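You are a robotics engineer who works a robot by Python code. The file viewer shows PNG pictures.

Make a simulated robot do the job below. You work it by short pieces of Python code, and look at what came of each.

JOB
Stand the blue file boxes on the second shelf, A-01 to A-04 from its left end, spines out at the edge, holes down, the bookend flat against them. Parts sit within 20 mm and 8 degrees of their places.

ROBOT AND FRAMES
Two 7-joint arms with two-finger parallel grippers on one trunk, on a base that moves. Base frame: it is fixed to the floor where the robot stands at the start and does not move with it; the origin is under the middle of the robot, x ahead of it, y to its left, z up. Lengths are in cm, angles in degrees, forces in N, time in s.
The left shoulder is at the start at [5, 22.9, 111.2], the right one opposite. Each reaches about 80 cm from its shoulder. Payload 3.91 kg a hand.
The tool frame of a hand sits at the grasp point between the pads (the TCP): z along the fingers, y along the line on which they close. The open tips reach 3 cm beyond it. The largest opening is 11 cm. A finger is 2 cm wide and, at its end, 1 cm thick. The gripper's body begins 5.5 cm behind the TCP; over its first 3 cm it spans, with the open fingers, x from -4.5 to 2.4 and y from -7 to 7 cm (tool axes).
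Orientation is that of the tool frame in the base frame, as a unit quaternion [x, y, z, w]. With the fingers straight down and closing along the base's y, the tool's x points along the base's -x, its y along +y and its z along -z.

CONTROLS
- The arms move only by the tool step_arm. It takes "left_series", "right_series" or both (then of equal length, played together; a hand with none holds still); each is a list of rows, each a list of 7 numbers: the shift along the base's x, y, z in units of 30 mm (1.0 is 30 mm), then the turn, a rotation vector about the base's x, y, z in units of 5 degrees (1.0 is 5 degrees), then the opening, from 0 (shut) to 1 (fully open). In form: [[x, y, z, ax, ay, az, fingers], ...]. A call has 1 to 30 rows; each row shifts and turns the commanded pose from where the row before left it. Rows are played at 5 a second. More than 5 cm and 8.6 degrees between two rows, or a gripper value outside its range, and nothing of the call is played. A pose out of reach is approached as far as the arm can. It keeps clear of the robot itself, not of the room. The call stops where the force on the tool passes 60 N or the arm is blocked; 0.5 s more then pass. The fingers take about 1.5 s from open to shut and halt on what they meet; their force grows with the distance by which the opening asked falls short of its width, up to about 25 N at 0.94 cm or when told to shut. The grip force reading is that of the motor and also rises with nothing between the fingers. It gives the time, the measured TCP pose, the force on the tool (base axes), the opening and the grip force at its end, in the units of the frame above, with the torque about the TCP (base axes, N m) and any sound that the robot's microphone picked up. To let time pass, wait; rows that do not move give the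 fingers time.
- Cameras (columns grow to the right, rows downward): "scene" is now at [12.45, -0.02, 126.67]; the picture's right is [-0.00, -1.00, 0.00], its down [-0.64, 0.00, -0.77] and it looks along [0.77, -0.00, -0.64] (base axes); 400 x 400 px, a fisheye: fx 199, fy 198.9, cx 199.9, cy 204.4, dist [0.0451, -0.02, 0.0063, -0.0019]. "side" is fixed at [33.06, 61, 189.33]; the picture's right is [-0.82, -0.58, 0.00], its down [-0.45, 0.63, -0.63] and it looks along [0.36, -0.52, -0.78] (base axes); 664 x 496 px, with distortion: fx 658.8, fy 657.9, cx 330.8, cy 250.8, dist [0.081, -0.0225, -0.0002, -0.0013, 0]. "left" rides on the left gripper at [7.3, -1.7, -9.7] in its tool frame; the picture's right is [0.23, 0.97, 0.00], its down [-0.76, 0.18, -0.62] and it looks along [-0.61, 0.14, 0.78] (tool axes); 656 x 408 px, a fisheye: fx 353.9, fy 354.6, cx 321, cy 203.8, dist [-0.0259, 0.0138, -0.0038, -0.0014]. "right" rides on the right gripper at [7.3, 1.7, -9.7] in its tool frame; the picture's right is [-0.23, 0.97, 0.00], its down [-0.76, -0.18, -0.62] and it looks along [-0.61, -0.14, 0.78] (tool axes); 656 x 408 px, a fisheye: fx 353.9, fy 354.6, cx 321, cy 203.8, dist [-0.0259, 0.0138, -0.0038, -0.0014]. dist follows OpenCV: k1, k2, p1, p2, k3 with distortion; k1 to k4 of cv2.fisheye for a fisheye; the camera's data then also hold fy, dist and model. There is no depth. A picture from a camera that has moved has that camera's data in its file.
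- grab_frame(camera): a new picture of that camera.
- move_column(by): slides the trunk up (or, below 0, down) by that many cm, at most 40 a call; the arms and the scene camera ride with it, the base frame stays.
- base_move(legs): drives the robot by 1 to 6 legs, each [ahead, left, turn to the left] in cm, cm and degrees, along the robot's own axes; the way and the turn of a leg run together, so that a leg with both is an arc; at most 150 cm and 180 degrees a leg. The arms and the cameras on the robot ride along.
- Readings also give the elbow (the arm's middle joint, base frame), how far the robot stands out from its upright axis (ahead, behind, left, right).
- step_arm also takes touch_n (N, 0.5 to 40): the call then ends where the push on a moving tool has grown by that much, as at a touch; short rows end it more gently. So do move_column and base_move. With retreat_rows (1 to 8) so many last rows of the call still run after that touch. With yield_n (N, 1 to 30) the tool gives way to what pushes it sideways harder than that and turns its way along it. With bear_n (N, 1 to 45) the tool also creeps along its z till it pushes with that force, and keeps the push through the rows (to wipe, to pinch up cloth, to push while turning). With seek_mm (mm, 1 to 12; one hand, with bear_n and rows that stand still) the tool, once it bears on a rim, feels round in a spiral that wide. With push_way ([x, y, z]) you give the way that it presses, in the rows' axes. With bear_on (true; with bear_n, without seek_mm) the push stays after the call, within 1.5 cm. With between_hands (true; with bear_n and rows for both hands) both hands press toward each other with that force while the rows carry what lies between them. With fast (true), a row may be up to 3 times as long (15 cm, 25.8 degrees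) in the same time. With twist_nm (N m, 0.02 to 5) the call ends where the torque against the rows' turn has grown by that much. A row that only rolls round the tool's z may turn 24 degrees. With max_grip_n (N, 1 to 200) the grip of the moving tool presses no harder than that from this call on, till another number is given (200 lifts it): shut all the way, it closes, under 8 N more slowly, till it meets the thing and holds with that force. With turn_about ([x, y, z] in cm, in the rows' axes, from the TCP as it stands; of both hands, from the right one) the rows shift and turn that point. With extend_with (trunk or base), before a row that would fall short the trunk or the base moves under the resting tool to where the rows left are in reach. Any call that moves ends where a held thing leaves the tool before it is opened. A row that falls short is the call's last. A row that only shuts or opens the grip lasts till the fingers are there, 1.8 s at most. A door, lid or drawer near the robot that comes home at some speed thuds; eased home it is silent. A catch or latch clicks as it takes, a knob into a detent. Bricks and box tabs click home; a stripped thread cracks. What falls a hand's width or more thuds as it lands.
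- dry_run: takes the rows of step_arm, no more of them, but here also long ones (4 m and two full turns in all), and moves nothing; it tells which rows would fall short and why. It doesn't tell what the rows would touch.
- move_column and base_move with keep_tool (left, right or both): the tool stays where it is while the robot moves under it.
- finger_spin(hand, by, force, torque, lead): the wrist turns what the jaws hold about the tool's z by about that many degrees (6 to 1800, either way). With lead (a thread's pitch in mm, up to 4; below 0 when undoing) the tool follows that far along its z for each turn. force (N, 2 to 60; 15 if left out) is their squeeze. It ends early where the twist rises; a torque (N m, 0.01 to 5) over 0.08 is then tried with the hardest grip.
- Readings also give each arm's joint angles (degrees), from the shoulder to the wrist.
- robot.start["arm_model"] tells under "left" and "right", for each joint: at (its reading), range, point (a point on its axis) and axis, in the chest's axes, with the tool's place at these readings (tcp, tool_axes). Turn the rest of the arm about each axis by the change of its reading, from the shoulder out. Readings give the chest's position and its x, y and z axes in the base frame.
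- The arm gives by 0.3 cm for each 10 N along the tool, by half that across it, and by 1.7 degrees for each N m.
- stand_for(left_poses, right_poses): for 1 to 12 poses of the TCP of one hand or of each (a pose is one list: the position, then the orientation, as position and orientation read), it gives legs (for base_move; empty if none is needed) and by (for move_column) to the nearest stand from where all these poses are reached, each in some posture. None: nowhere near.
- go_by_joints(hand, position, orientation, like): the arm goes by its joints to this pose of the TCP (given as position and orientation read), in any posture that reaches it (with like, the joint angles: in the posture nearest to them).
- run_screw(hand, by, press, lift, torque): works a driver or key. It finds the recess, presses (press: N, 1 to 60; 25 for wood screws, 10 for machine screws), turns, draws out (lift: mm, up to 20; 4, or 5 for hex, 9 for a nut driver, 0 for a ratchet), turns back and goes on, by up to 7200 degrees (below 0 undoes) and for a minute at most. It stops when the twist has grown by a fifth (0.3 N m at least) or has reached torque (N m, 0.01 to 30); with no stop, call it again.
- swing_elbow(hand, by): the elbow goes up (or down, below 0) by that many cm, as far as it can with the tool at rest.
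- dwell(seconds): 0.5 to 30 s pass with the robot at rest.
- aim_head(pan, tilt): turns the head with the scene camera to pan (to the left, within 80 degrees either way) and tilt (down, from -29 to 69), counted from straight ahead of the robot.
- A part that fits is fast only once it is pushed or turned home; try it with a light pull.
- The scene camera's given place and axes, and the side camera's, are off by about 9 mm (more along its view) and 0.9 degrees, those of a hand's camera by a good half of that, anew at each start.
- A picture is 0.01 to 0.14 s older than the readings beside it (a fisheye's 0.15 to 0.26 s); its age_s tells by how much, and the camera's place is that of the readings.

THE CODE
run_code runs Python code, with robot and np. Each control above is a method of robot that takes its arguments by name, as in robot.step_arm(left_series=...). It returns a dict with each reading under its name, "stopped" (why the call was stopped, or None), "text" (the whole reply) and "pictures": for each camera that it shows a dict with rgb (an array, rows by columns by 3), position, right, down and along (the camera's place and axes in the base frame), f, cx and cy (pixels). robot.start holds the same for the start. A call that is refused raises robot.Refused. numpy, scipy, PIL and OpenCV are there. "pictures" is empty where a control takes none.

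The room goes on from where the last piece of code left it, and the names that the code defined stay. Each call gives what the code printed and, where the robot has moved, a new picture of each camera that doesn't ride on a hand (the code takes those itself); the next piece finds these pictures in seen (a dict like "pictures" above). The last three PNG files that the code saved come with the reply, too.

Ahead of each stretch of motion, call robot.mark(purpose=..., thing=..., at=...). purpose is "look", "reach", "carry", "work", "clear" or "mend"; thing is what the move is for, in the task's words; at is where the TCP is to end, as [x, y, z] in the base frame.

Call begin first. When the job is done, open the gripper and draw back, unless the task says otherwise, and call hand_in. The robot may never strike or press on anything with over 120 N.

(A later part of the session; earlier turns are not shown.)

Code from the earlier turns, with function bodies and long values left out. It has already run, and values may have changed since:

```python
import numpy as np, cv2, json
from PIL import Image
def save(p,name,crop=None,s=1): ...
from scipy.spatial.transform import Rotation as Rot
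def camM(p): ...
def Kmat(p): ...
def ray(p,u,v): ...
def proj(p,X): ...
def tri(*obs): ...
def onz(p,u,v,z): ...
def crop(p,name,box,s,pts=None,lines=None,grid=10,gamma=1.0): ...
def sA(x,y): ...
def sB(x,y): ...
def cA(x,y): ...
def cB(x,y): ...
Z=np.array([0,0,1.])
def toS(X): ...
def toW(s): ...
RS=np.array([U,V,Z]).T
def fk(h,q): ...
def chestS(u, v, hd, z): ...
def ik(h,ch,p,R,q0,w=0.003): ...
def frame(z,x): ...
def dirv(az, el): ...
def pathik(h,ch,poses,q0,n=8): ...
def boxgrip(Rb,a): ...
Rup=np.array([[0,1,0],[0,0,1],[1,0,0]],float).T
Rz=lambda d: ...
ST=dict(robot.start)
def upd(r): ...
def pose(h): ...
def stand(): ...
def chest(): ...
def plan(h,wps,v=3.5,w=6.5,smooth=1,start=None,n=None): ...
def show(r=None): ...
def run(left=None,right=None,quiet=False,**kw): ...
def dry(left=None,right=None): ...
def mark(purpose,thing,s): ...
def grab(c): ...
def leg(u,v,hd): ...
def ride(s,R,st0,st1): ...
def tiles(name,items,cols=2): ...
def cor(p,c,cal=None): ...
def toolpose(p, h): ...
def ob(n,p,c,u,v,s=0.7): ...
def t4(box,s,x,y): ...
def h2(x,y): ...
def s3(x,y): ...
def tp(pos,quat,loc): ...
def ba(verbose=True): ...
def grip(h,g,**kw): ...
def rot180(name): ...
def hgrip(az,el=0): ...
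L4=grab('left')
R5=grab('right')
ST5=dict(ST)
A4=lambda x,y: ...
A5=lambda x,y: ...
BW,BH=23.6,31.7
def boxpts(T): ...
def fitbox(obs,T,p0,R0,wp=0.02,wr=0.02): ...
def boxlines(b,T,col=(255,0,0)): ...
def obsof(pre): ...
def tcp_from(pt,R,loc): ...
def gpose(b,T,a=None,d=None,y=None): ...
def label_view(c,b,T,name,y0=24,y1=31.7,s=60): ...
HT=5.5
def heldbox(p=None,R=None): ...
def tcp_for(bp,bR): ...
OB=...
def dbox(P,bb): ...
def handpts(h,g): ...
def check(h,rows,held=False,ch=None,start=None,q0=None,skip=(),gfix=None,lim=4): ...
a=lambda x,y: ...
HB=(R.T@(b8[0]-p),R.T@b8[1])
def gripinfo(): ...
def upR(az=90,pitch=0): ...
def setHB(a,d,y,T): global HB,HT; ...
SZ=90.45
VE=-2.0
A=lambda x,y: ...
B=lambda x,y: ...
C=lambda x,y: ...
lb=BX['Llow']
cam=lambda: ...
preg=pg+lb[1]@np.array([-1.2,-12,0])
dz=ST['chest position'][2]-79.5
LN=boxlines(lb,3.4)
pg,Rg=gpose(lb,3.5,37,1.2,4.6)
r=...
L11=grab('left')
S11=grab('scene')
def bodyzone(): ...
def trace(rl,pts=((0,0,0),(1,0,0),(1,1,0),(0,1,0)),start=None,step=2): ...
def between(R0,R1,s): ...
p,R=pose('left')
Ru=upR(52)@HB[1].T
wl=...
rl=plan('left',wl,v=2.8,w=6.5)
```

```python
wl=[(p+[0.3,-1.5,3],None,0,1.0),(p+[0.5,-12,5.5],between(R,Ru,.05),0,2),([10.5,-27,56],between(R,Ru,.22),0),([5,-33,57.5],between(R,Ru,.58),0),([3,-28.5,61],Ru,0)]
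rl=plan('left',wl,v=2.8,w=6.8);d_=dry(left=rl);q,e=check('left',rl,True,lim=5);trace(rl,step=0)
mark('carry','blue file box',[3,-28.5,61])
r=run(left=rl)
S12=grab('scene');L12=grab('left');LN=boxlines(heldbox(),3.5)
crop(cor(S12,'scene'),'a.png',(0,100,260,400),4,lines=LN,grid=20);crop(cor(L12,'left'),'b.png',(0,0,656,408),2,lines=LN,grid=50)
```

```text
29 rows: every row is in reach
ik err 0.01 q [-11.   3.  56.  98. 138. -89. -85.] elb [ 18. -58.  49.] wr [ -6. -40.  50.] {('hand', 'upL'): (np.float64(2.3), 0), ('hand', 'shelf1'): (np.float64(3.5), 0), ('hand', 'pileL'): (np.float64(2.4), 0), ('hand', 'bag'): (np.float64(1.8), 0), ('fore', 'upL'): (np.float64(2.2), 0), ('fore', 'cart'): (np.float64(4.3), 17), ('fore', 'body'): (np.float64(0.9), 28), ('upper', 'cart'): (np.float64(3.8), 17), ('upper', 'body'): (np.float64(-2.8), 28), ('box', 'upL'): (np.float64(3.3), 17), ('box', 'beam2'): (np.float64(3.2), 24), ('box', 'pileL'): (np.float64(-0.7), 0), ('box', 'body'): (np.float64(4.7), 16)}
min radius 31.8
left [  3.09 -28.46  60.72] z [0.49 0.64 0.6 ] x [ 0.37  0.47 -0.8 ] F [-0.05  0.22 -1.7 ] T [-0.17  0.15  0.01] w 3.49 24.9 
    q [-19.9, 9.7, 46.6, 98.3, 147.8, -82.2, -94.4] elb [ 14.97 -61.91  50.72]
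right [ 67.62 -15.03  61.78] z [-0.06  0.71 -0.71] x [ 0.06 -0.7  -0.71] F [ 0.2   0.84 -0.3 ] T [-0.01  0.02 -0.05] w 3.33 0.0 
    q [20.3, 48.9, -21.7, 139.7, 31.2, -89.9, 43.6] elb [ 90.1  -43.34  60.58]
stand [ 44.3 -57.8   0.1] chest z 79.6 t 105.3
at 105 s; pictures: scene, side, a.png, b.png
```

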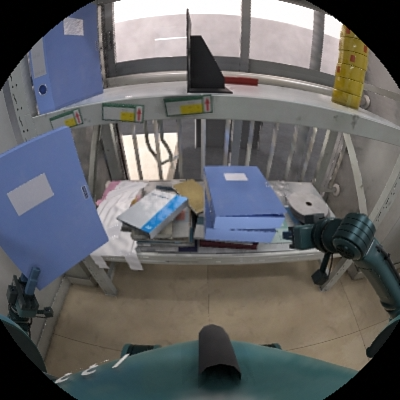

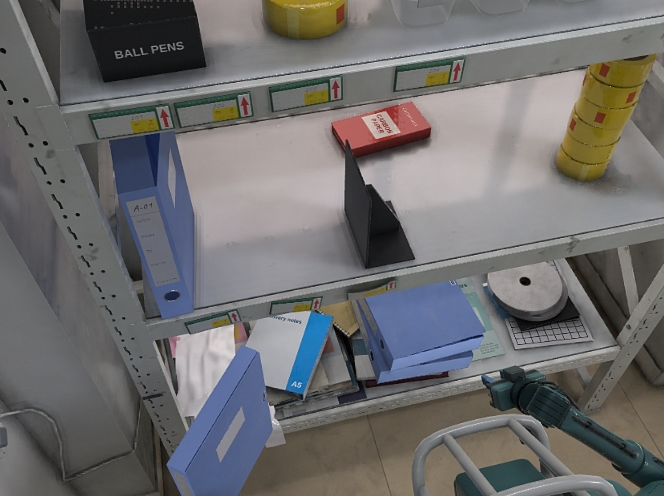

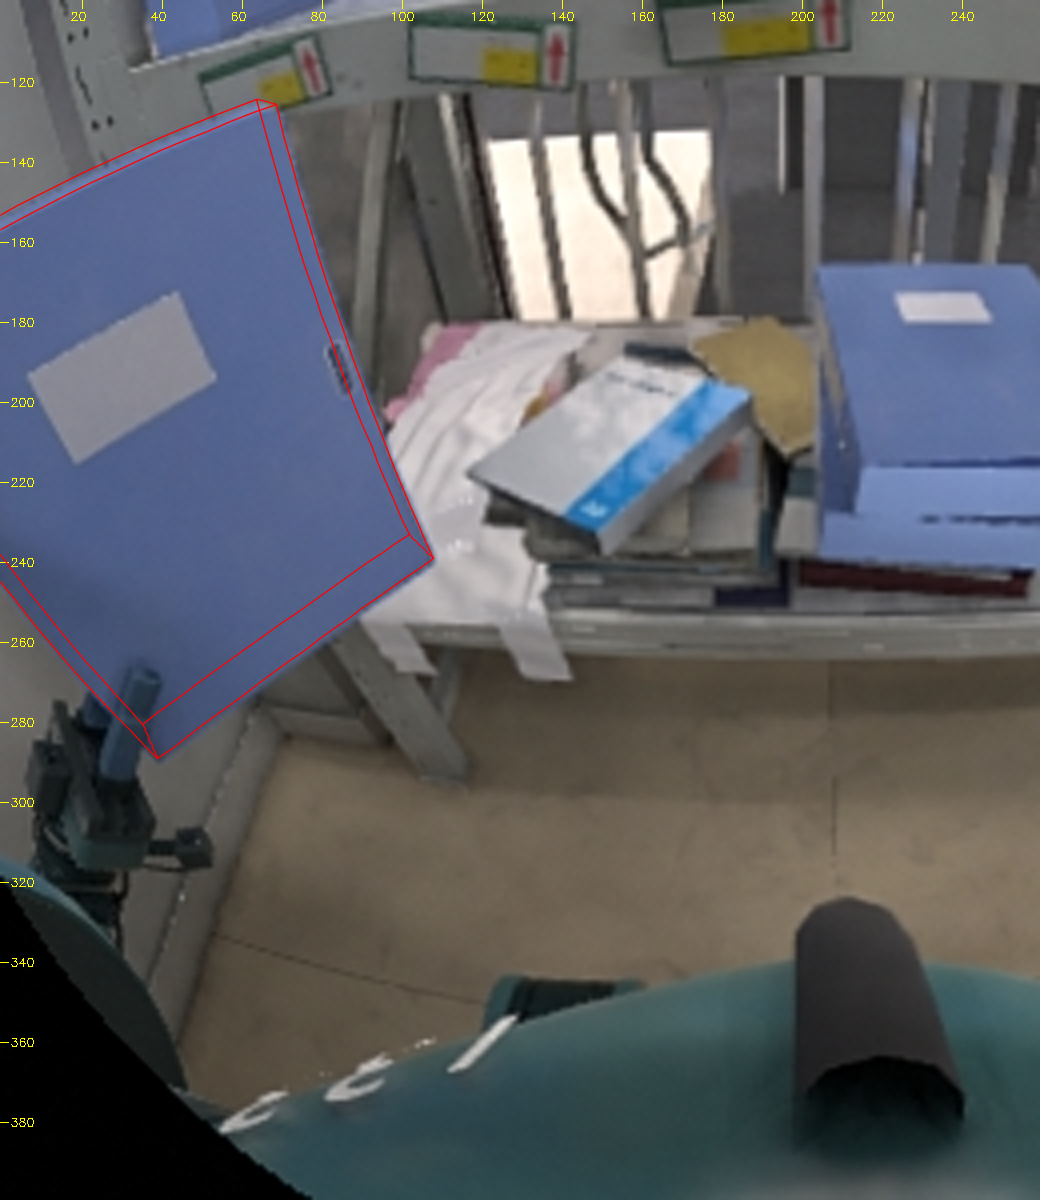

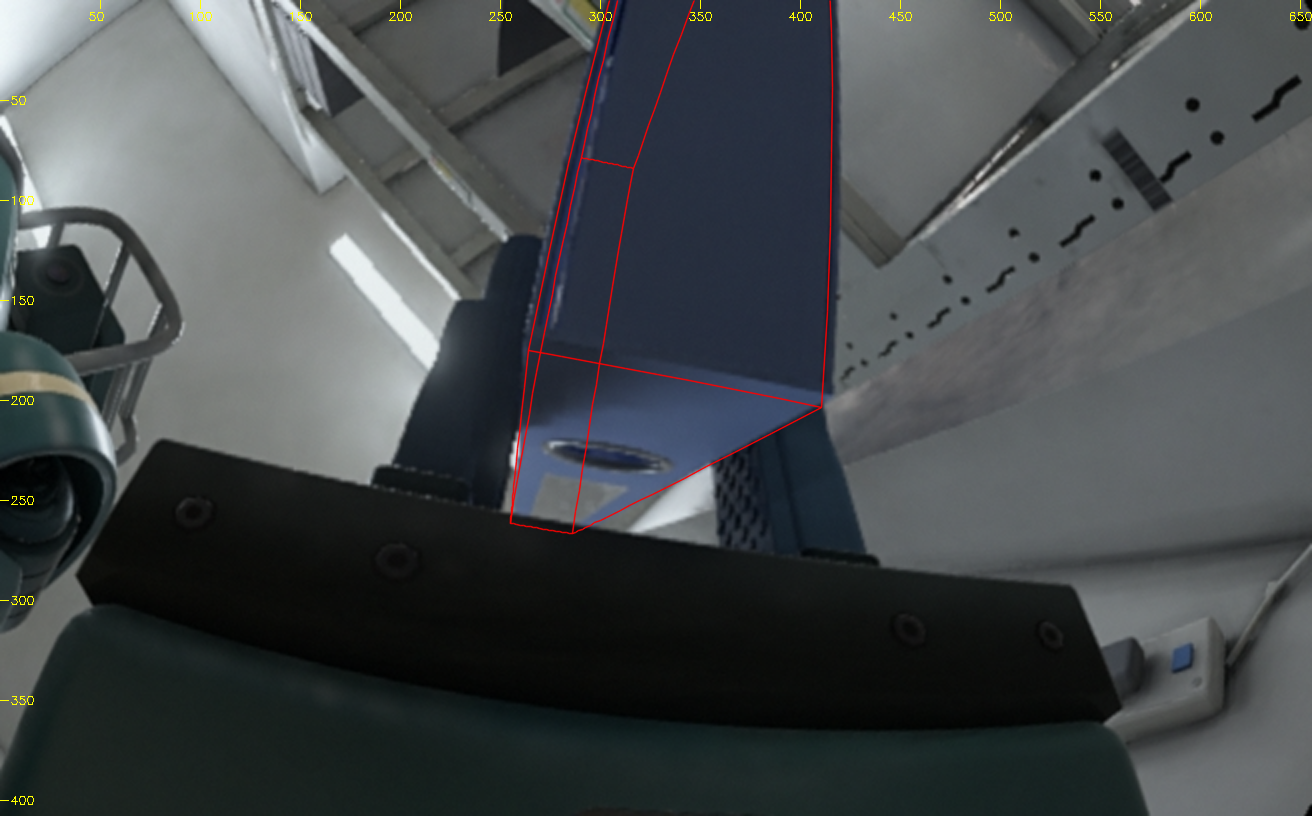

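```python
def readlabel(T):
    Ds=[grab('side') for i in range(6)];D=dict(Ds[0]);D['rgb']=np.mean([x['rgb'] for x in Ds],0).astype(np.uint8)
    c=cor(D,'side');hb=heldbox();label_view(c,hb,T,'a.png',22,s=80)
    u,v=proj(c,hb[0]+hb[1]@[0,29,T/2])[0].astype(int);crop(c,'b.png',(u-35,max(v-30,0),u+35,min(v+40,496)),12,grid=0)
    return c
pre=np.array([12,-26.5,97.8])
mark('carry','blue file box',pre)
r=upd(robot.move_column(by=37));show(r)
Ru=upR(84)@HB[1].T
rl=plan('left',[(pre,Ru,0)],v=2,w=5);d_=dry(left=rl);q,e=check('left',rl,True,lim=5)
if 'every row' in d_['text'] and not r['stopped']:
    r=run(left=rl);c13=readlabel(3.5)
```

```text
left [  3.18 -28.38  97.66] z [0.49 0.64 0.6 ] x [ 0.37  0.47 -0.8 ] F [ 0.12  0.63 -1.1 ] T [-0.17  0.12 -0.01] w 3.49 25.2 
    q [-20.1, 9.8, 46.4, 98.6, 148.0, -81.8, -94.4] elb [ 14.9  -61.72  87.62]
right [ 67.52 -14.98  98.59] z [-0.06  0.7  -0.71] x [ 0.06 -0.7  -0.71] F [ 0.42 -0.03  0.  ] T [-0.03  0.   -0.01] w 3.33 0.1 
    q [20.6, 48.9, -21.8, 139.7, 31.4, -90.2, 43.6] elb [ 89.89 -43.69  97.77]
stand [ 44.3 -57.8   0.1] chest z 116.52 t 110.2
9 rows: left hand would fall short: row 6 (row 6: the arm would meet the robot's body; short by 0.7 cm and 2.0 degrees; another posture of the arm reaches the last pose; with extend_with the robot looks for a place from which the rows are in reach)
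ik err 0.00 q [ -24.  -20.   39.  120.  136.  -59. -118.] elb [ 31. -63.  89.] wr [ 10. -42.  86.] {('fore', 'body'): (np.float64(-11.6), 8), ('upper', 'body'): (np.float64(-12.1), 8), ('box', 'beam2'): (np.float64(2.9), 8), ('box', 'A1'): (np.float64(2.4), 8)}
at 110 s; pictures: scene, side
```

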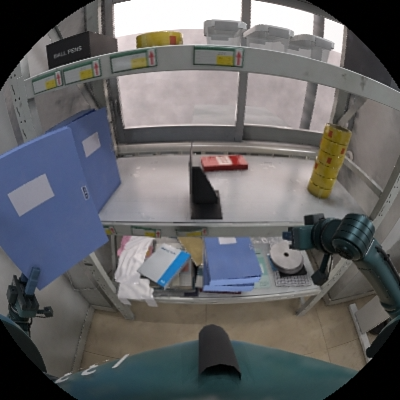

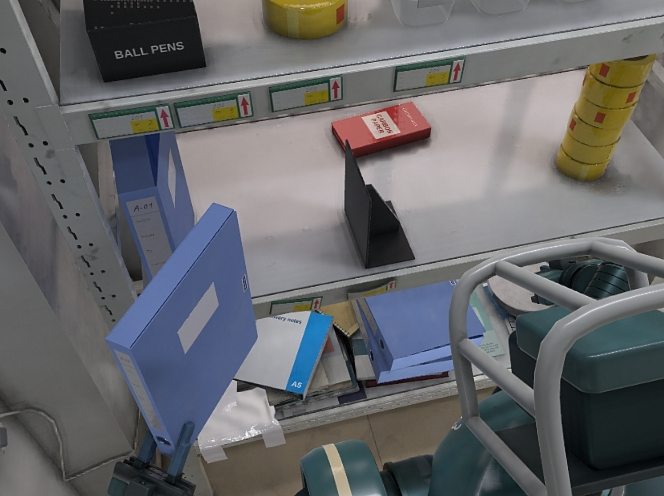

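```python
OB['A1']=([2.4,-2.1,90],[8.6,22,122.3]);OB['A1lid']=([2.4,8,90],[11.8,22,122.3])
pre=np.array([8.5,-24,97.8]);Ru=upR(74)@HB[1].T
rl=plan('left',[(pre,Ru,0)],v=2,w=5);d_=dry(left=rl);q,e=check('left',rl,True,lim=5,skip=('body',))
if 'every row' in d_['text']:
    mark('carry','blue file box',pre)
    r=run(left=rl);c13=readlabel(3.5)
```

```text
7 rows: every row is in reach
ik err 0.00 q [ -16.   -9.   43.  112.  135.  -64. -106.] elb [ 25. -60.  87.] wr [  4. -39.  86.] {('box', 'beam2'): (np.float64(2.7), 4), ('box', 'A1'): (np.float64(4.4), 6)}
left [  8.21 -24.02  97.77] z [0.22 0.77 0.6 ] x [ 0.17  0.58 -0.8 ] F [-0.05  0.22 -2.6 ] T [-0.2   0.11 -0.03] w 3.49 24.9 
    q [-21.7, -2.6, 36.8, 111.1, 144.1, -58.8, -114.1] elb [ 21.91 -63.11  87.35]
right [ 67.65 -14.91  98.8 ] z [-0.06  0.7  -0.71] x [ 0.06 -0.71 -0.71] F [ 0.66 -0.62 -0.7 ] T [-0.01 -0.03  0.04] w 3.33 0.1 
    q [20.2, 48.9, -21.9, 139.7, 31.0, -89.8, 43.6] elb [ 90.14 -43.45  97.76]
stand [ 44.3 -57.8   0.1] chest z 116.51 t 112.2
at 112 s; pictures: scene, side, a.png, b.png
```

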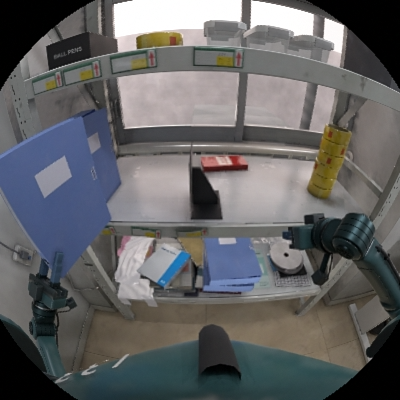

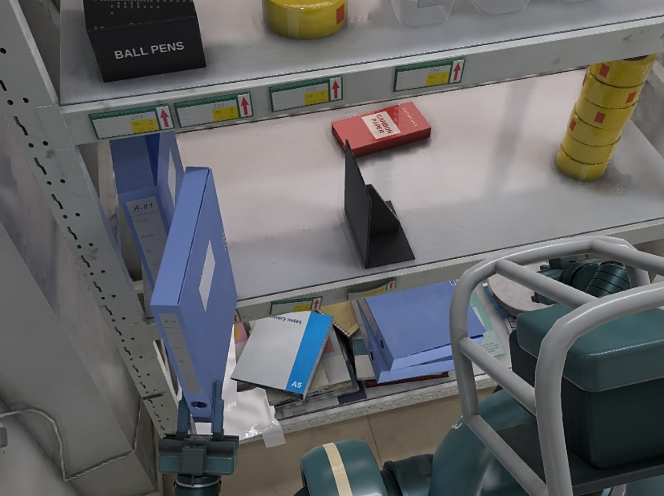

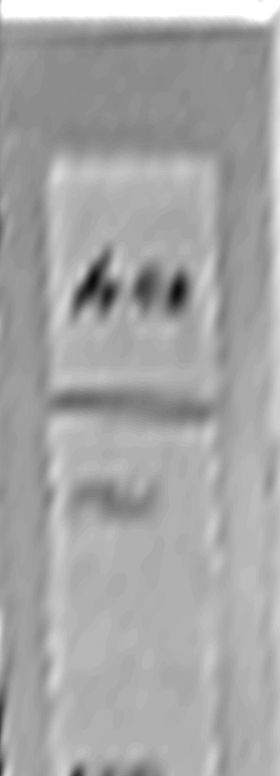

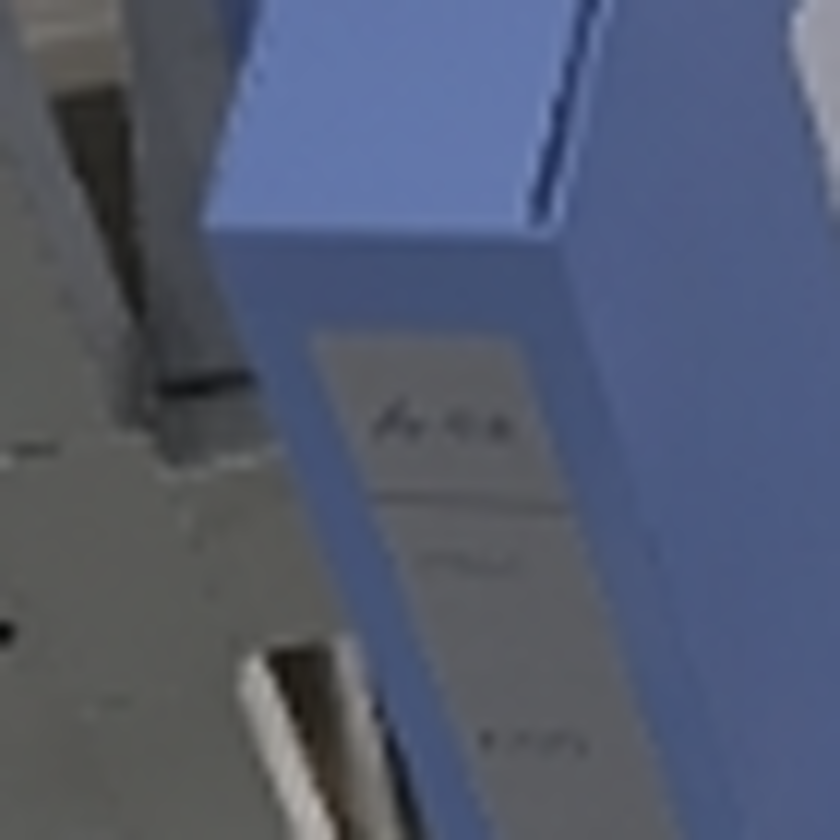

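```python
def fakecam(h,p,R):
    ref=R5 if h=='right' else L4;st=ST5;p0=toS(st[h+'_position']);R0=RS.T@Rot.from_quat(st[h+'_orientation']).as_matrix();c=cor(ref,h);q=dict(c)
    M=R@R0.T;q['position']=M@(c['position']-p0)+p
    for k in ('right','down','along'): q[k]=M@c[k]
    return q
pt,Rt=tcp_for([19.4,VE-.3,SZ+1.5],Rup);print(pt)
p,R=pose('left')
wl=[([16,-13,97.3],upR(80)@HB[1].T,0),(pt,Rt,0)]
rl=plan('left',wl,v=1.8);check('left',rl,True,lim=3,skip=('body',))
Rlk=frame(dirv(122,-15),-Z);plk=np.array([27.5,-20.5,114.5])-Rlk@np.array([7.3,1.7,-9.7]);print(plk)
print(proj(fakecam('right',plk,Rlk),[[21.15,-2.3,120.4],[5.2,-2,119.3]]))
wr=[([48,-14,114],between(pose('right')[1],Rlk,.6),.8),(plk,Rlk,1.0)]
rr=plan('right',wr,v=3);check('right',rr,lim=5,skip=('body',))
n=max(len(rl),len(rr));rl=plan('left',wl,v=1.8,n=n);rr=plan('right',wr,v=3,n=n);d_=dry(left=rl,right=rr)
```

```text
[21.15 -1.2  96.55]
ik err 0.01 q [  12.  -18.   23.   83.  135.  -43. -150.] elb [ 30. -45.  88.] wr [ 21. -16.  85.] {('hand', 'beam2'): (np.float64(-0.6), 16), ('box', 'beam2'): (np.float64(1.5), 16)}
[ 22.98 -10.05 119.04]
[[286.29 173.86]
 [462.    96.66]]
ik err 0.01 q [ 74. -13. -63.  94.   9. -78.  53.] elb [ 59. -24. 109.] wr [ 33. -26. 124.] {}
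19 rows: left hand would fall short: row 17, 18, 19 (row 17: the arm would meet the robot's body; short by 0.8 cm and 1.0 degrees; another posture of the arm reaches the last pose; with extend_with the robot looks for a place from which the rows are in reach)
at 112 s; pictures: scene, side
```

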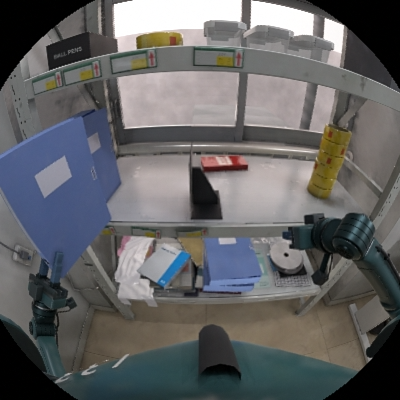

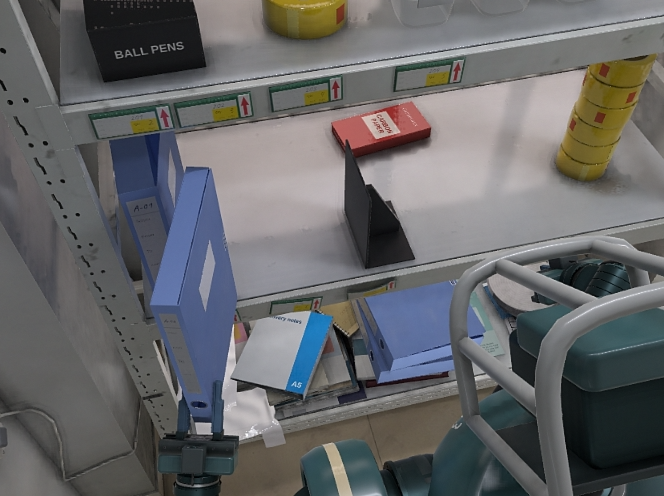

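```python
mark('carry','blue file box',pt)
r=upd(robot.base_move(legs=[leg(55,-61,0)]));show(r);bodyzone()
pt,Rt=tcp_for([19.4,VE-.8,SZ+1.5],Rup)
wl=[([20,-15,97.3],upR(86)@HB[1].T,0),(pt,Rt,0,1.5)]
wr=[([52,-16,114],between(pose('right')[1],Rlk,.6),.8),(plk,Rlk,1.0)]
rr=plan('right',wr,v=3.2);n=len(rr);rl=plan('left',wl,v=1.8,n=n)
check('left',rl,True,lim=3,skip=('body',));check('right',rr,lim=5,skip=('body',));d_=dry(left=rl,right=rr)
for ul in (10.9,27.9):
    dry(left=plan('left',wl+[(tcp_for([ul,VE,SZ],Rup)[0],Rt,0)],v=3))
```

```text
left [ 18.92 -27.15  97.63] z [0.22 0.77 0.6 ] x [ 0.17  0.58 -0.8 ] F [ 0.21 -0.09 -1.6 ] T [-0.21  0.09  0.  ] w 3.49 24.6 
    q [-22.9, -0.9, 35.3, 110.9, 146.6, -57.8, -116.1] elb [ 31.61 -66.55  87.39]
right [ 78.19 -18.26  98.85] z [-0.06  0.7  -0.71] x [ 0.06 -0.71 -0.71] F [ 0.59 -0.68 -0.1 ] T [-0.03  0.    0.01] w 3.33 0.1 
    q [20.0, 49.1, -21.7, 139.8, 31.1, -89.6, 43.7] elb [100.98 -47.06  97.67]
stand [ 55.4 -61.    0.1] chest z 116.66 t 114.6
ik err 0.00 q [  21.   -7.   33.   72.  132.  -48. -140.] elb [ 35. -43.  88.] wr [ 21. -17.  85.] {('hand', 'beam2'): (np.float64(-0.3), 20), ('box', 'beam2'): (np.float64(1.5), 20)}
ik err 1.49 q [103. -22. -90.  65.  31. -54.  79.] elb [ 64. -29. 123.] wr [ 35. -25. 124.] {}
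21 rows: right hand would fall short: row 21 (row 21: joint 2 at its end (1 is at the shoulder); short by 1.0 cm and 0.0 degrees; no clear posture reaches the last pose from here; it does with the base 7.1 cm ahead and 7.1 to the left; it does with the tool turned by [4.0, 10.0, 10.0] degrees about the base axes; with extend_with the robot looks for a place from which the rows are in reach)
18 rows: every row is in reach
18 rows: left hand would fall short: row 17 (row 17: the arm would meet the robot's body; short by 2.1 cm and 0.0 degrees; another posture of the arm reaches the last pose; with extend_with the robot looks for a place from which the rows are in reach)
at 115 s; pictures: scene, side
```

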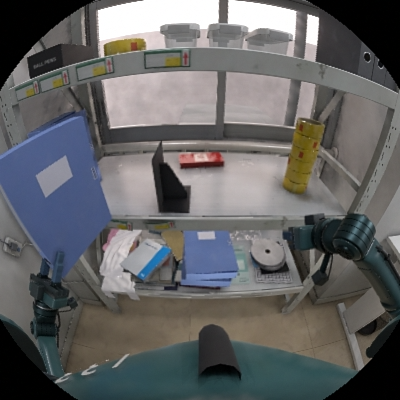

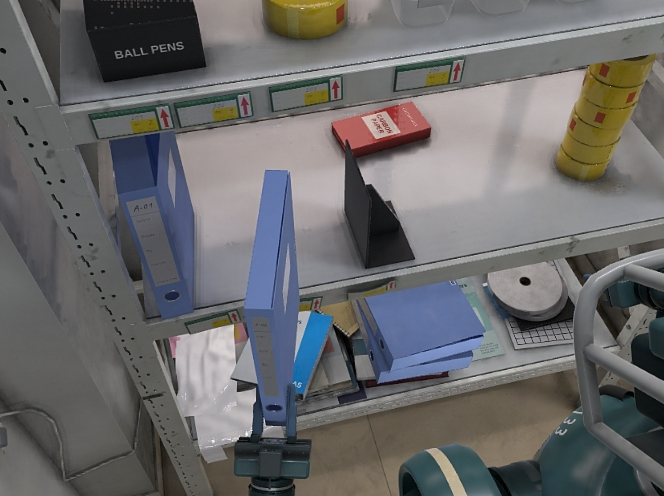

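```python
Rlk=frame(dirv(130,-15),-Z);plk=np.array([30.5,-19.5,113.5])-Rlk@np.array([7.3,1.7,-9.7]);print(plk)
print(proj(fakecam('right',plk,Rlk),[[21.15,-2.8,120.4],[5.2,-2,119.3]]))
wr=[([54,-17,113],between(pose('right')[1],Rlk,.6),.8,3.8),(plk+[7,-3,0],Rlk,1.0,3.2),(plk,Rlk,1.0,2)]
rr=plan('right',wr,v=3.2);n=len(rr);rl=plan('left',wl,v=1.8);rl=rl+[[0]*7]*(n-len(rl))
check('right',rr,lim=5,skip=('body',));d_=dry(left=rl,right=rr)
if 'every row' in d_['text']:
    mark('look','label of the thin blue file box',plk)
    r=run(left=rl,right=rr)
    R14=grab('right');c=cor(R14,'right');save(R14,'a.png',None,2)
    b1=(np.array([2.42,-2.03,90.45]),Rup)
    Image.fromarray(np.hstack([label_view(c,heldbox(),3.5,None,24,s=80),label_view(c,b1,5.5,None,24,s=80)])).save('b.png')
```

```text
[ 24.57  -9.78 118.04]
[[302.03 187.59]
 [445.23 106.5 ]]
ik err 0.01 q [ 82. -22. -68.  67.  17. -56.  54.] elb [ 65. -28. 114.] wr [ 36. -24. 123.] {}
21 rows: every row is in reach
left [21.16 -1.71 96.66] z [-0.01  0.8   0.6 ] x [ 0.   0.6 -0.8] F [ 0.01 -0.78 -1.2 ] T [-0.18 -0.01 -0.01] w 3.49 25.2 
    q [19.5, -4.8, 28.3, 73.1, 138.2, -45.2, -142.8] elb [ 33.89 -43.8   87.92]
right [ 24.74  -9.93 118.07] z [-0.62  0.74 -0.25] x [ 0.17 -0.19 -0.97] F [-0.63  0.12  0.2 ] T [-0.02  0.01 -0.01] w 10.99 0.0 
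    q [81.2, -21.8, -67.6, 68.5, 16.4, -56.9, 53.0] elb [ 64.75 -28.27 113.14]
stand [ 55.4 -61.    0.1] chest z 116.54 t 119.3
at 119 s; pictures: scene, side, a.png, b.png
```

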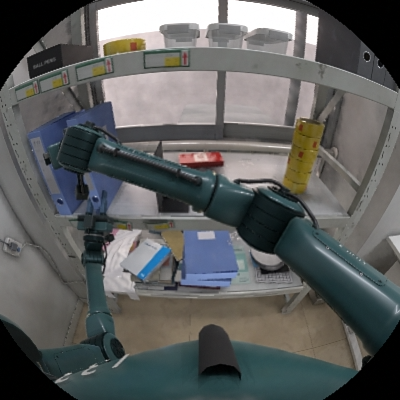

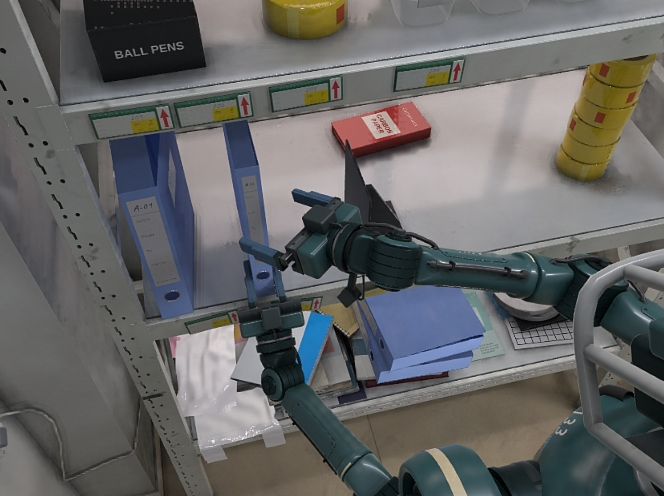

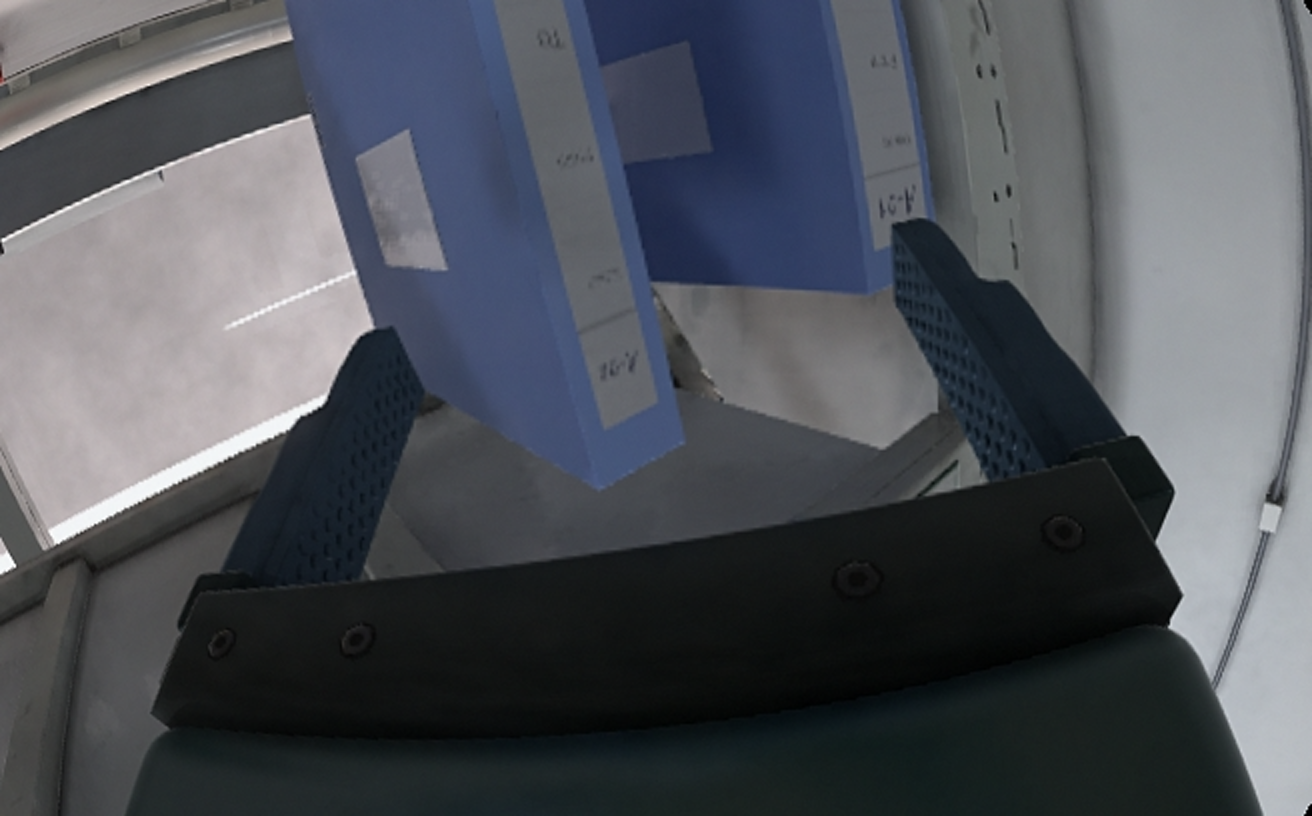

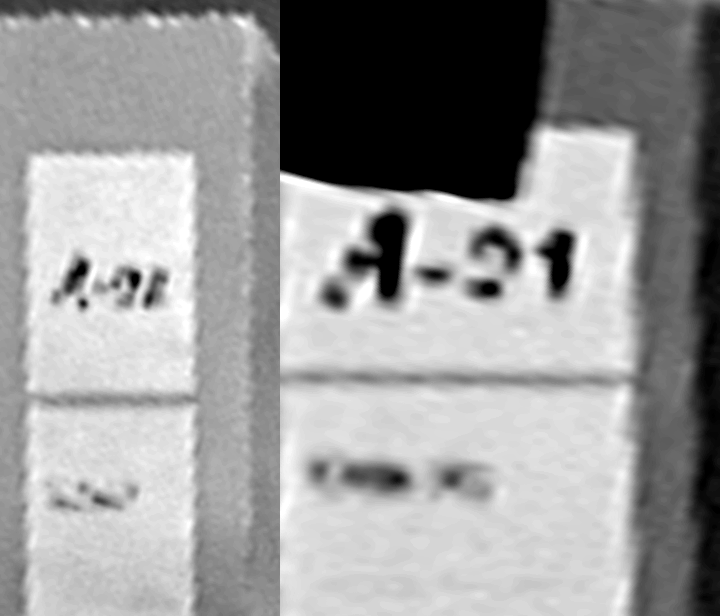

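```python
fr=[grab('right') for i in range(10)];Rm_=dict(fr[0]);av=np.mean([x['rgb'].astype(float) for x in fr],0);Rm_['rgb']=av.astype(np.float32)
g=av.mean(2)[168:198,292:326][::-1,::-1]
g=np.clip((g-np.median(g[8:22,10:24]))*5+200,0,255).astype(np.uint8)
Image.fromarray(np.hstack([cv2.resize(g,None,fx=20,fy=20,interpolation=cv2.INTER_NEAREST),cv2.resize(g,None,fx=20,fy=20,interpolation=cv2.INTER_LANCZOS4)])).save('a.png')
c=cor(Rm_,'right');hb=heldbox();im=label_view(c,hb,3.5,None,27,29.2,s=250);Image.fromarray(im).save('b.png')
print(np.round(av.mean(2)[178:194,297:308][::-1,::-1]).astype(int))
```

```text
[[103 103 104 103 104 104 104 103 103 103 103]
 [104 103 105 104 104 104 104 104 103 104 103]
 [104 104 105 105 104 103 102 102 104 103 104]
 [103 104 104 103  99  94  92  95 103 103 103]
 [101 101 101 103  97  86  84  89 104 103 104]
 [ 94  94  96 105  96  78  76  82 104 104 103]
 [ 83  75  73  98  96  78  82  91 105 104 105]
 [ 80  65  59  95  96  79  85  93 104 105 105]
 [ 92  74  62  96  97  80  82  88  98 103 106]
 [ 98  84  74 100  93  72  81  88  96 102 106]
 [100  93  85 101  91  66  80  90  96 101 105]
 [ 96  87  82 100  92  74  88  97 101 103 105]
 [ 91  85  84  99  98  88  96 102 104 103 103]
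 [ 87  86  89 100 104 102 103 104 103 103 102]
 [ 94  95  98 102 103 102 103 103 103 102 102]
 [ 98 101 102 103 103 103 103 103 101 102 101]]
at 119 s; pictures: a.png, b.png
```

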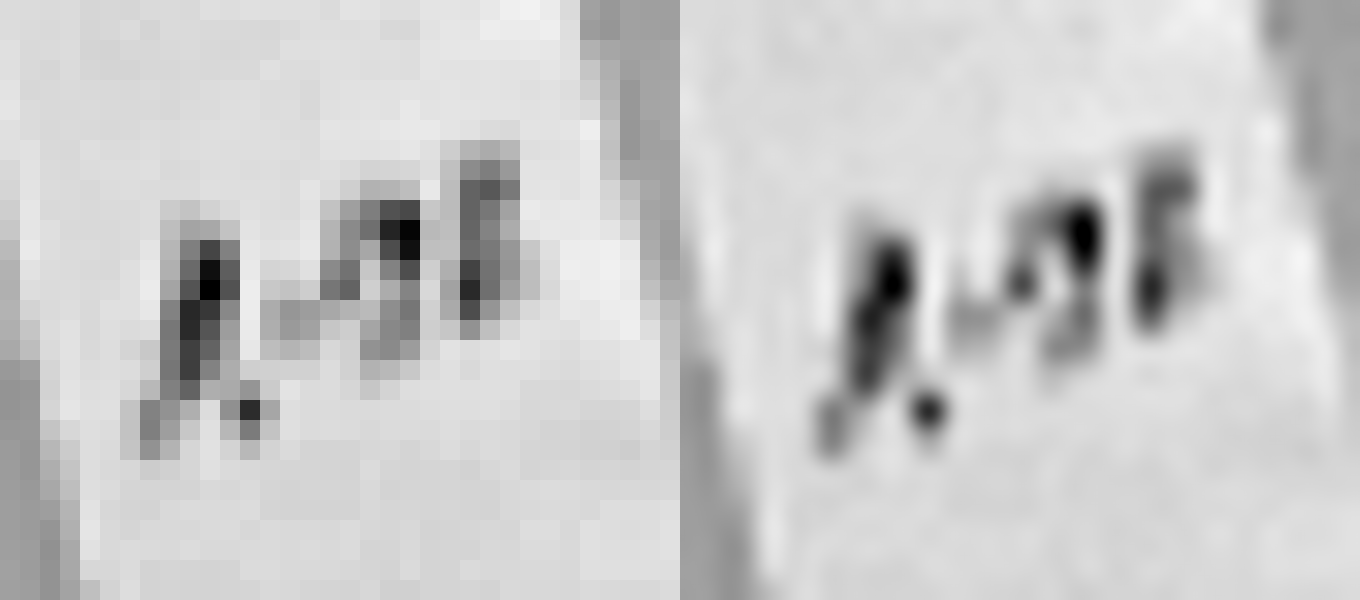

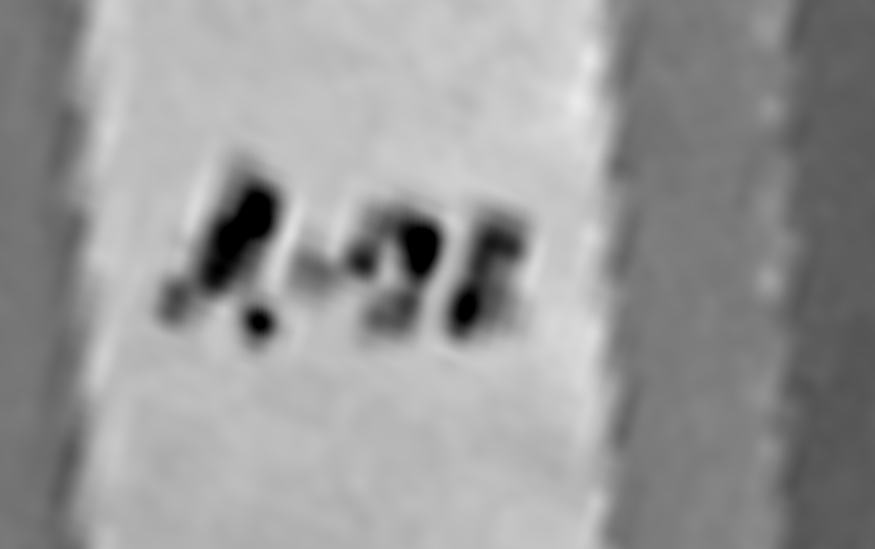

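```python
LV=[(cor(Rm_,'right'),heldbox())]
p,R=pose('left');hb=heldbox()
for az in (104,98,92):
    Rb=upR(az);bp=np.array([22.6,-7.6,91.7])-Rb@np.array([0,0,1.75]);pt2,Rt2=tcp_for(bp,Rb)
    rl=plan('left',[(pt2,Rt2,0)],v=1.3,w=4);d_=dry(left=rl)
    if 'every row' in d_['text']:break
G=np.array([[x,y,z] for x in np.linspace(0,BW,48) for y in np.linspace(0,BH,64) for z in (0,3.5)])@Rb.T+bp
pr,Rr=pose('right');H=handpts('right',1)@Rr.T+pr
from scipy.spatial.distance import cdist
print(az,'clearance',cdist(G,H).min(),proj(cor(R14,'right'),bp+Rb@[0,28.2,1.75]))
if 'every row' in d_['text'] and cdist(G,H).min()>2:
    mark('look','label of the thin blue file box',pt2)
    r=run(left=rl)
    def avg(cn,n=6):
        fr=[grab(cn) for i in range(n)];q=dict(fr[0]);q['rgb']=np.mean([x['rgb'].astype(np.float32) for x in fr],0);return q
    R15=avg('right');c=cor(R15,'right');LV.append((c,heldbox()))
    Image.fromarray(np.vstack([label_view(c_,b_,3.5,None,27,29.4,s=200) for c_,b_ in LV])).save('b.png')
    u,v=proj(c,heldbox()[0]+heldbox()[1]@[0,28.2,1.75])[0].astype(int)
    Image.fromarray(cv2.resize(R15['rgb'][v-35:v+35,u-35:u+35][::-1,::-1].astype(np.uint8),None,fx=8,fy=8,interpolation=cv2.INTER_CUBIC)).save('a.png')
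```

```text
6 rows: left hand would fall short: row 3, 4, 5, 6 (row 3: the arm would meet the robot's body; short by 1.1 cm and 3.0 degrees; another posture of the arm reaches the last pose; with extend_with the robot looks for a place from which the rows are in reach)
6 rows: left hand would fall short: row 3 (row 3: the arm would meet the robot's body; short by 0.5 cm and 1.0 degrees; another posture of the arm reaches the last pose; with extend_with the robot looks for a place from which the rows are in reach)
6 rows: every row is in reach
92 clearance 2.705723595787789 [[333.17 207.91]]
left [22.33 -6.48 96.32] z [-0.03  0.8   0.61] x [-0.02  0.6  -0.8 ] F [ 0.24 -0.58 -2.6 ] T [-0.19 -0.04  0.02] w 3.49 24.3 
    q [8.0, -3.2, 20.5, 84.8, 150.9, -39.8, -150.3] elb [ 33.48 -49.62  86.4 ]
right [ 24.74  -9.95 118.05] z [-0.62  0.74 -0.25] x [ 0.17 -0.19 -0.97] F [ 0.24 -0.58  0.5 ] T [0.02 0.05 0.  ] w 10.99 0.0 
    q [81.1, -21.7, -67.7, 68.6, 16.3, -56.9, 53.0] elb [ 64.75 -28.27 113.14]
stand [ 55.4 -61.    0.1] chest z 116.59 t 121.2
at 121 s; pictures: scene, side, b.png, a.png
```

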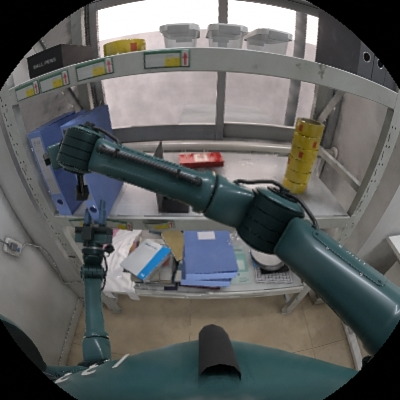

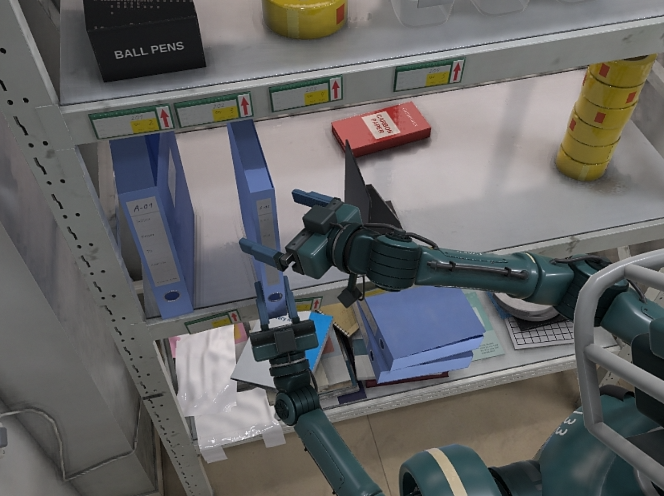

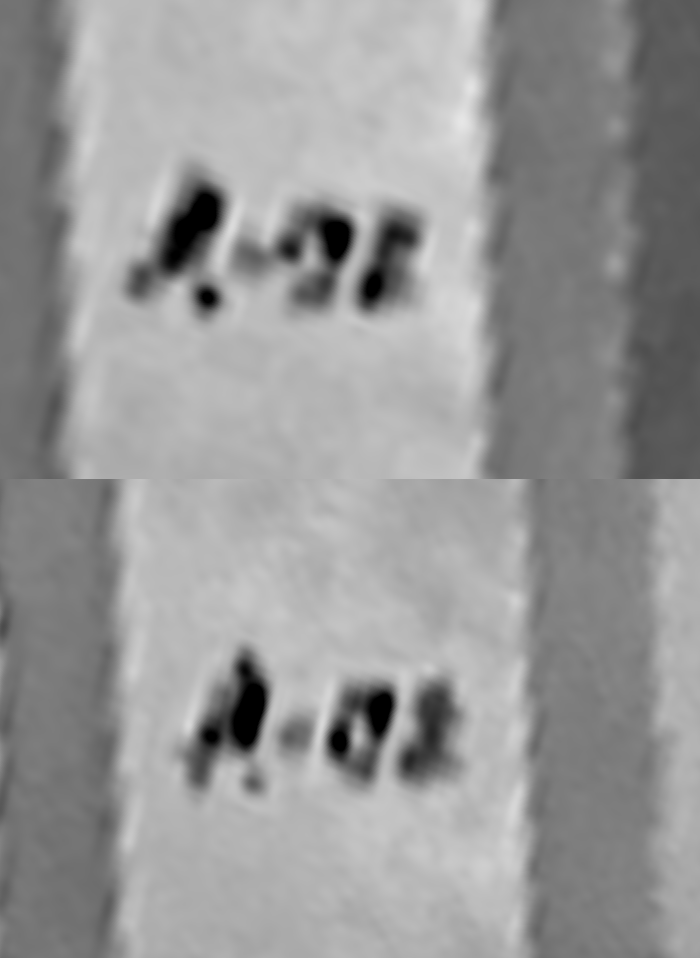

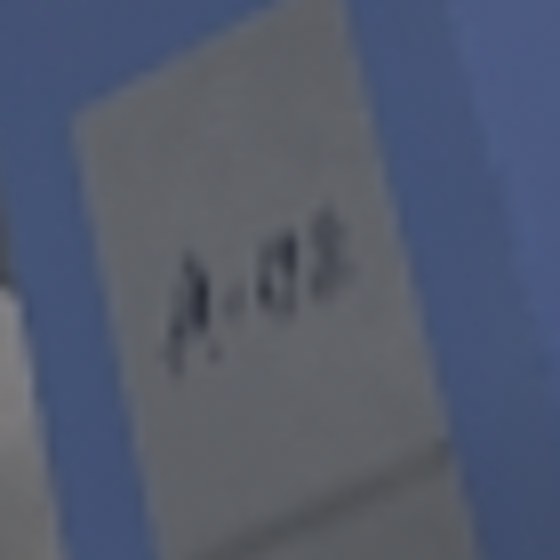

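```python
pt,Rt=tcp_for([10.9,VE,SZ],Rup)
p,R=pose('left');mid=p+(pt+[0,-1,1.2]-p)*.25
mark('carry','A-02',pt)
r=run(left=plan('left',[(mid,Rt,0)],v=1.3),quiet=True)
R16=avg('right');LV.append((cor(R16,'right'),heldbox()))
ims=[label_view(c_,b_,3.5,None,26,30.4,s=200).astype(np.float32) for c_,b_ in LV]
ref=ims[1];out=[]
for im in ims:
    t=cv2.GaussianBlur(ref,(0,0),6)[330:560,150:500];res=cv2.matchTemplate(cv2.GaussianBlur(im,(0,0),6),t,cv2.TM_CCOEFF_NORMED);y,x=np.unravel_index(res.argmax(),res.shape);print(x,y,res.max())
    out.append(im[y:y+230,x:x+350])
out.append(np.mean(out,0))
Image.fromarray(cv2.resize(np.vstack([np.hstack(out[:2]),np.hstack(out[2:])]).astype(np.uint8),None,fx=1.3,fy=1.3)).save('a.png')
```

```text
103 330 0.8938564
150 330 0.9999998
110 323 0.84119
at 123 s; pictures: scene, side, a.png
```

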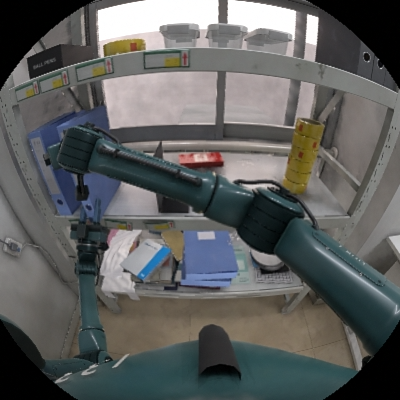

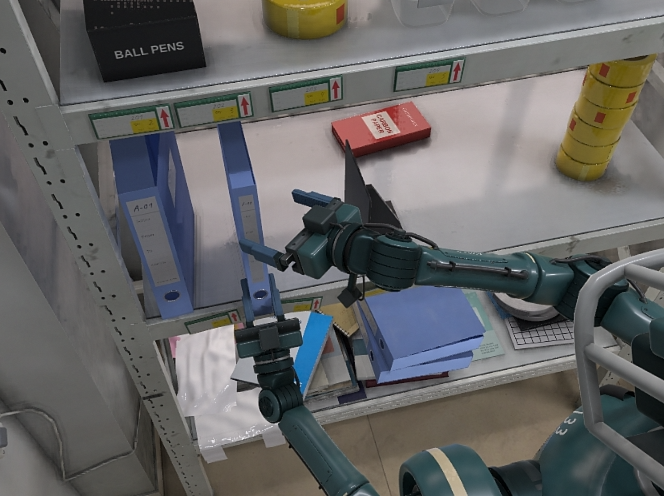

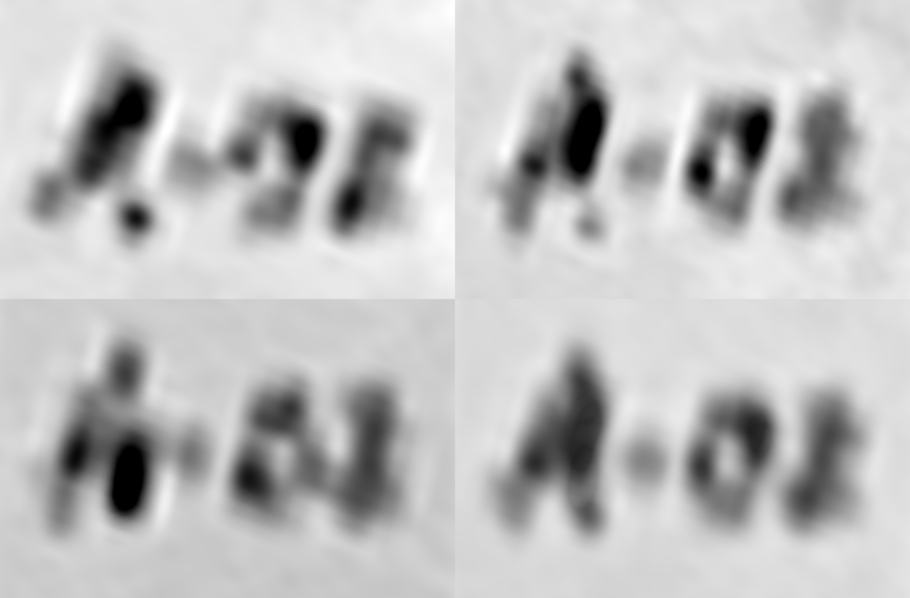

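```python
pt,Rt=tcp_for([11.0,VE,SZ],Rup)
mark('carry','A-02',pt)
r=run(left=plan('left',[(pt+[.5,-1.2,1.1],Rt,0,1.3),(pt+[0,-.3,.7],Rt,0,.6)]),quiet=True)
r=run(left=plan('left',[(pt+[0,0,.1],Rt,0,.25),(pt-[0,0,.8],Rt,0,.2)],smooth=0),touch_n=2.5)
hb=heldbox();print(hb)
crop(cor(grab('side'),'side'),'a.png',(80,110,300,360),4,lines=boxlines(hb,3.5),grid=20)
```

```text
STOPPED stopped in row 5 (left hand): the force on the tool changed by as much as was asked; the commanded pose now lies on the row's line, as far along as the tool got
left [12.79 -0.77 95.21] z [0.   0.79 0.61] x [-0.    0.61 -0.79] F [ 0.58 -0.82  0.  ] T [-0.23  0.07  0.01] w 3.49 24.8 
    q [25.7, 5.6, 33.6, 57.7, 138.9, -53.8, -139.7] elb [ 28.1  -41.31  89.87]
right [ 24.76  -9.97 118.06] z [-0.62  0.74 -0.26] x [ 0.17 -0.19 -0.97] F [-0.4   0.31  0.4 ] T [ 0.   -0.05  0.01] w 10.99 0.1 
    q [81.1, -21.7, -67.6, 68.6, 16.4, -56.9, 53.0] elb [ 64.75 -28.27 113.14]
stand [ 55.4 -61.    0.1] chest z 116.75 t 126.4
(array([11.03, -1.84, 90.61]), array([[ 0.  ,  0.  ,  1.  ],
       [ 1.  , -0.01, -0.  ],
       [ 0.01,  1.  , -0.  ]]))
at 126 s; pictures: scene, side, a.png
```

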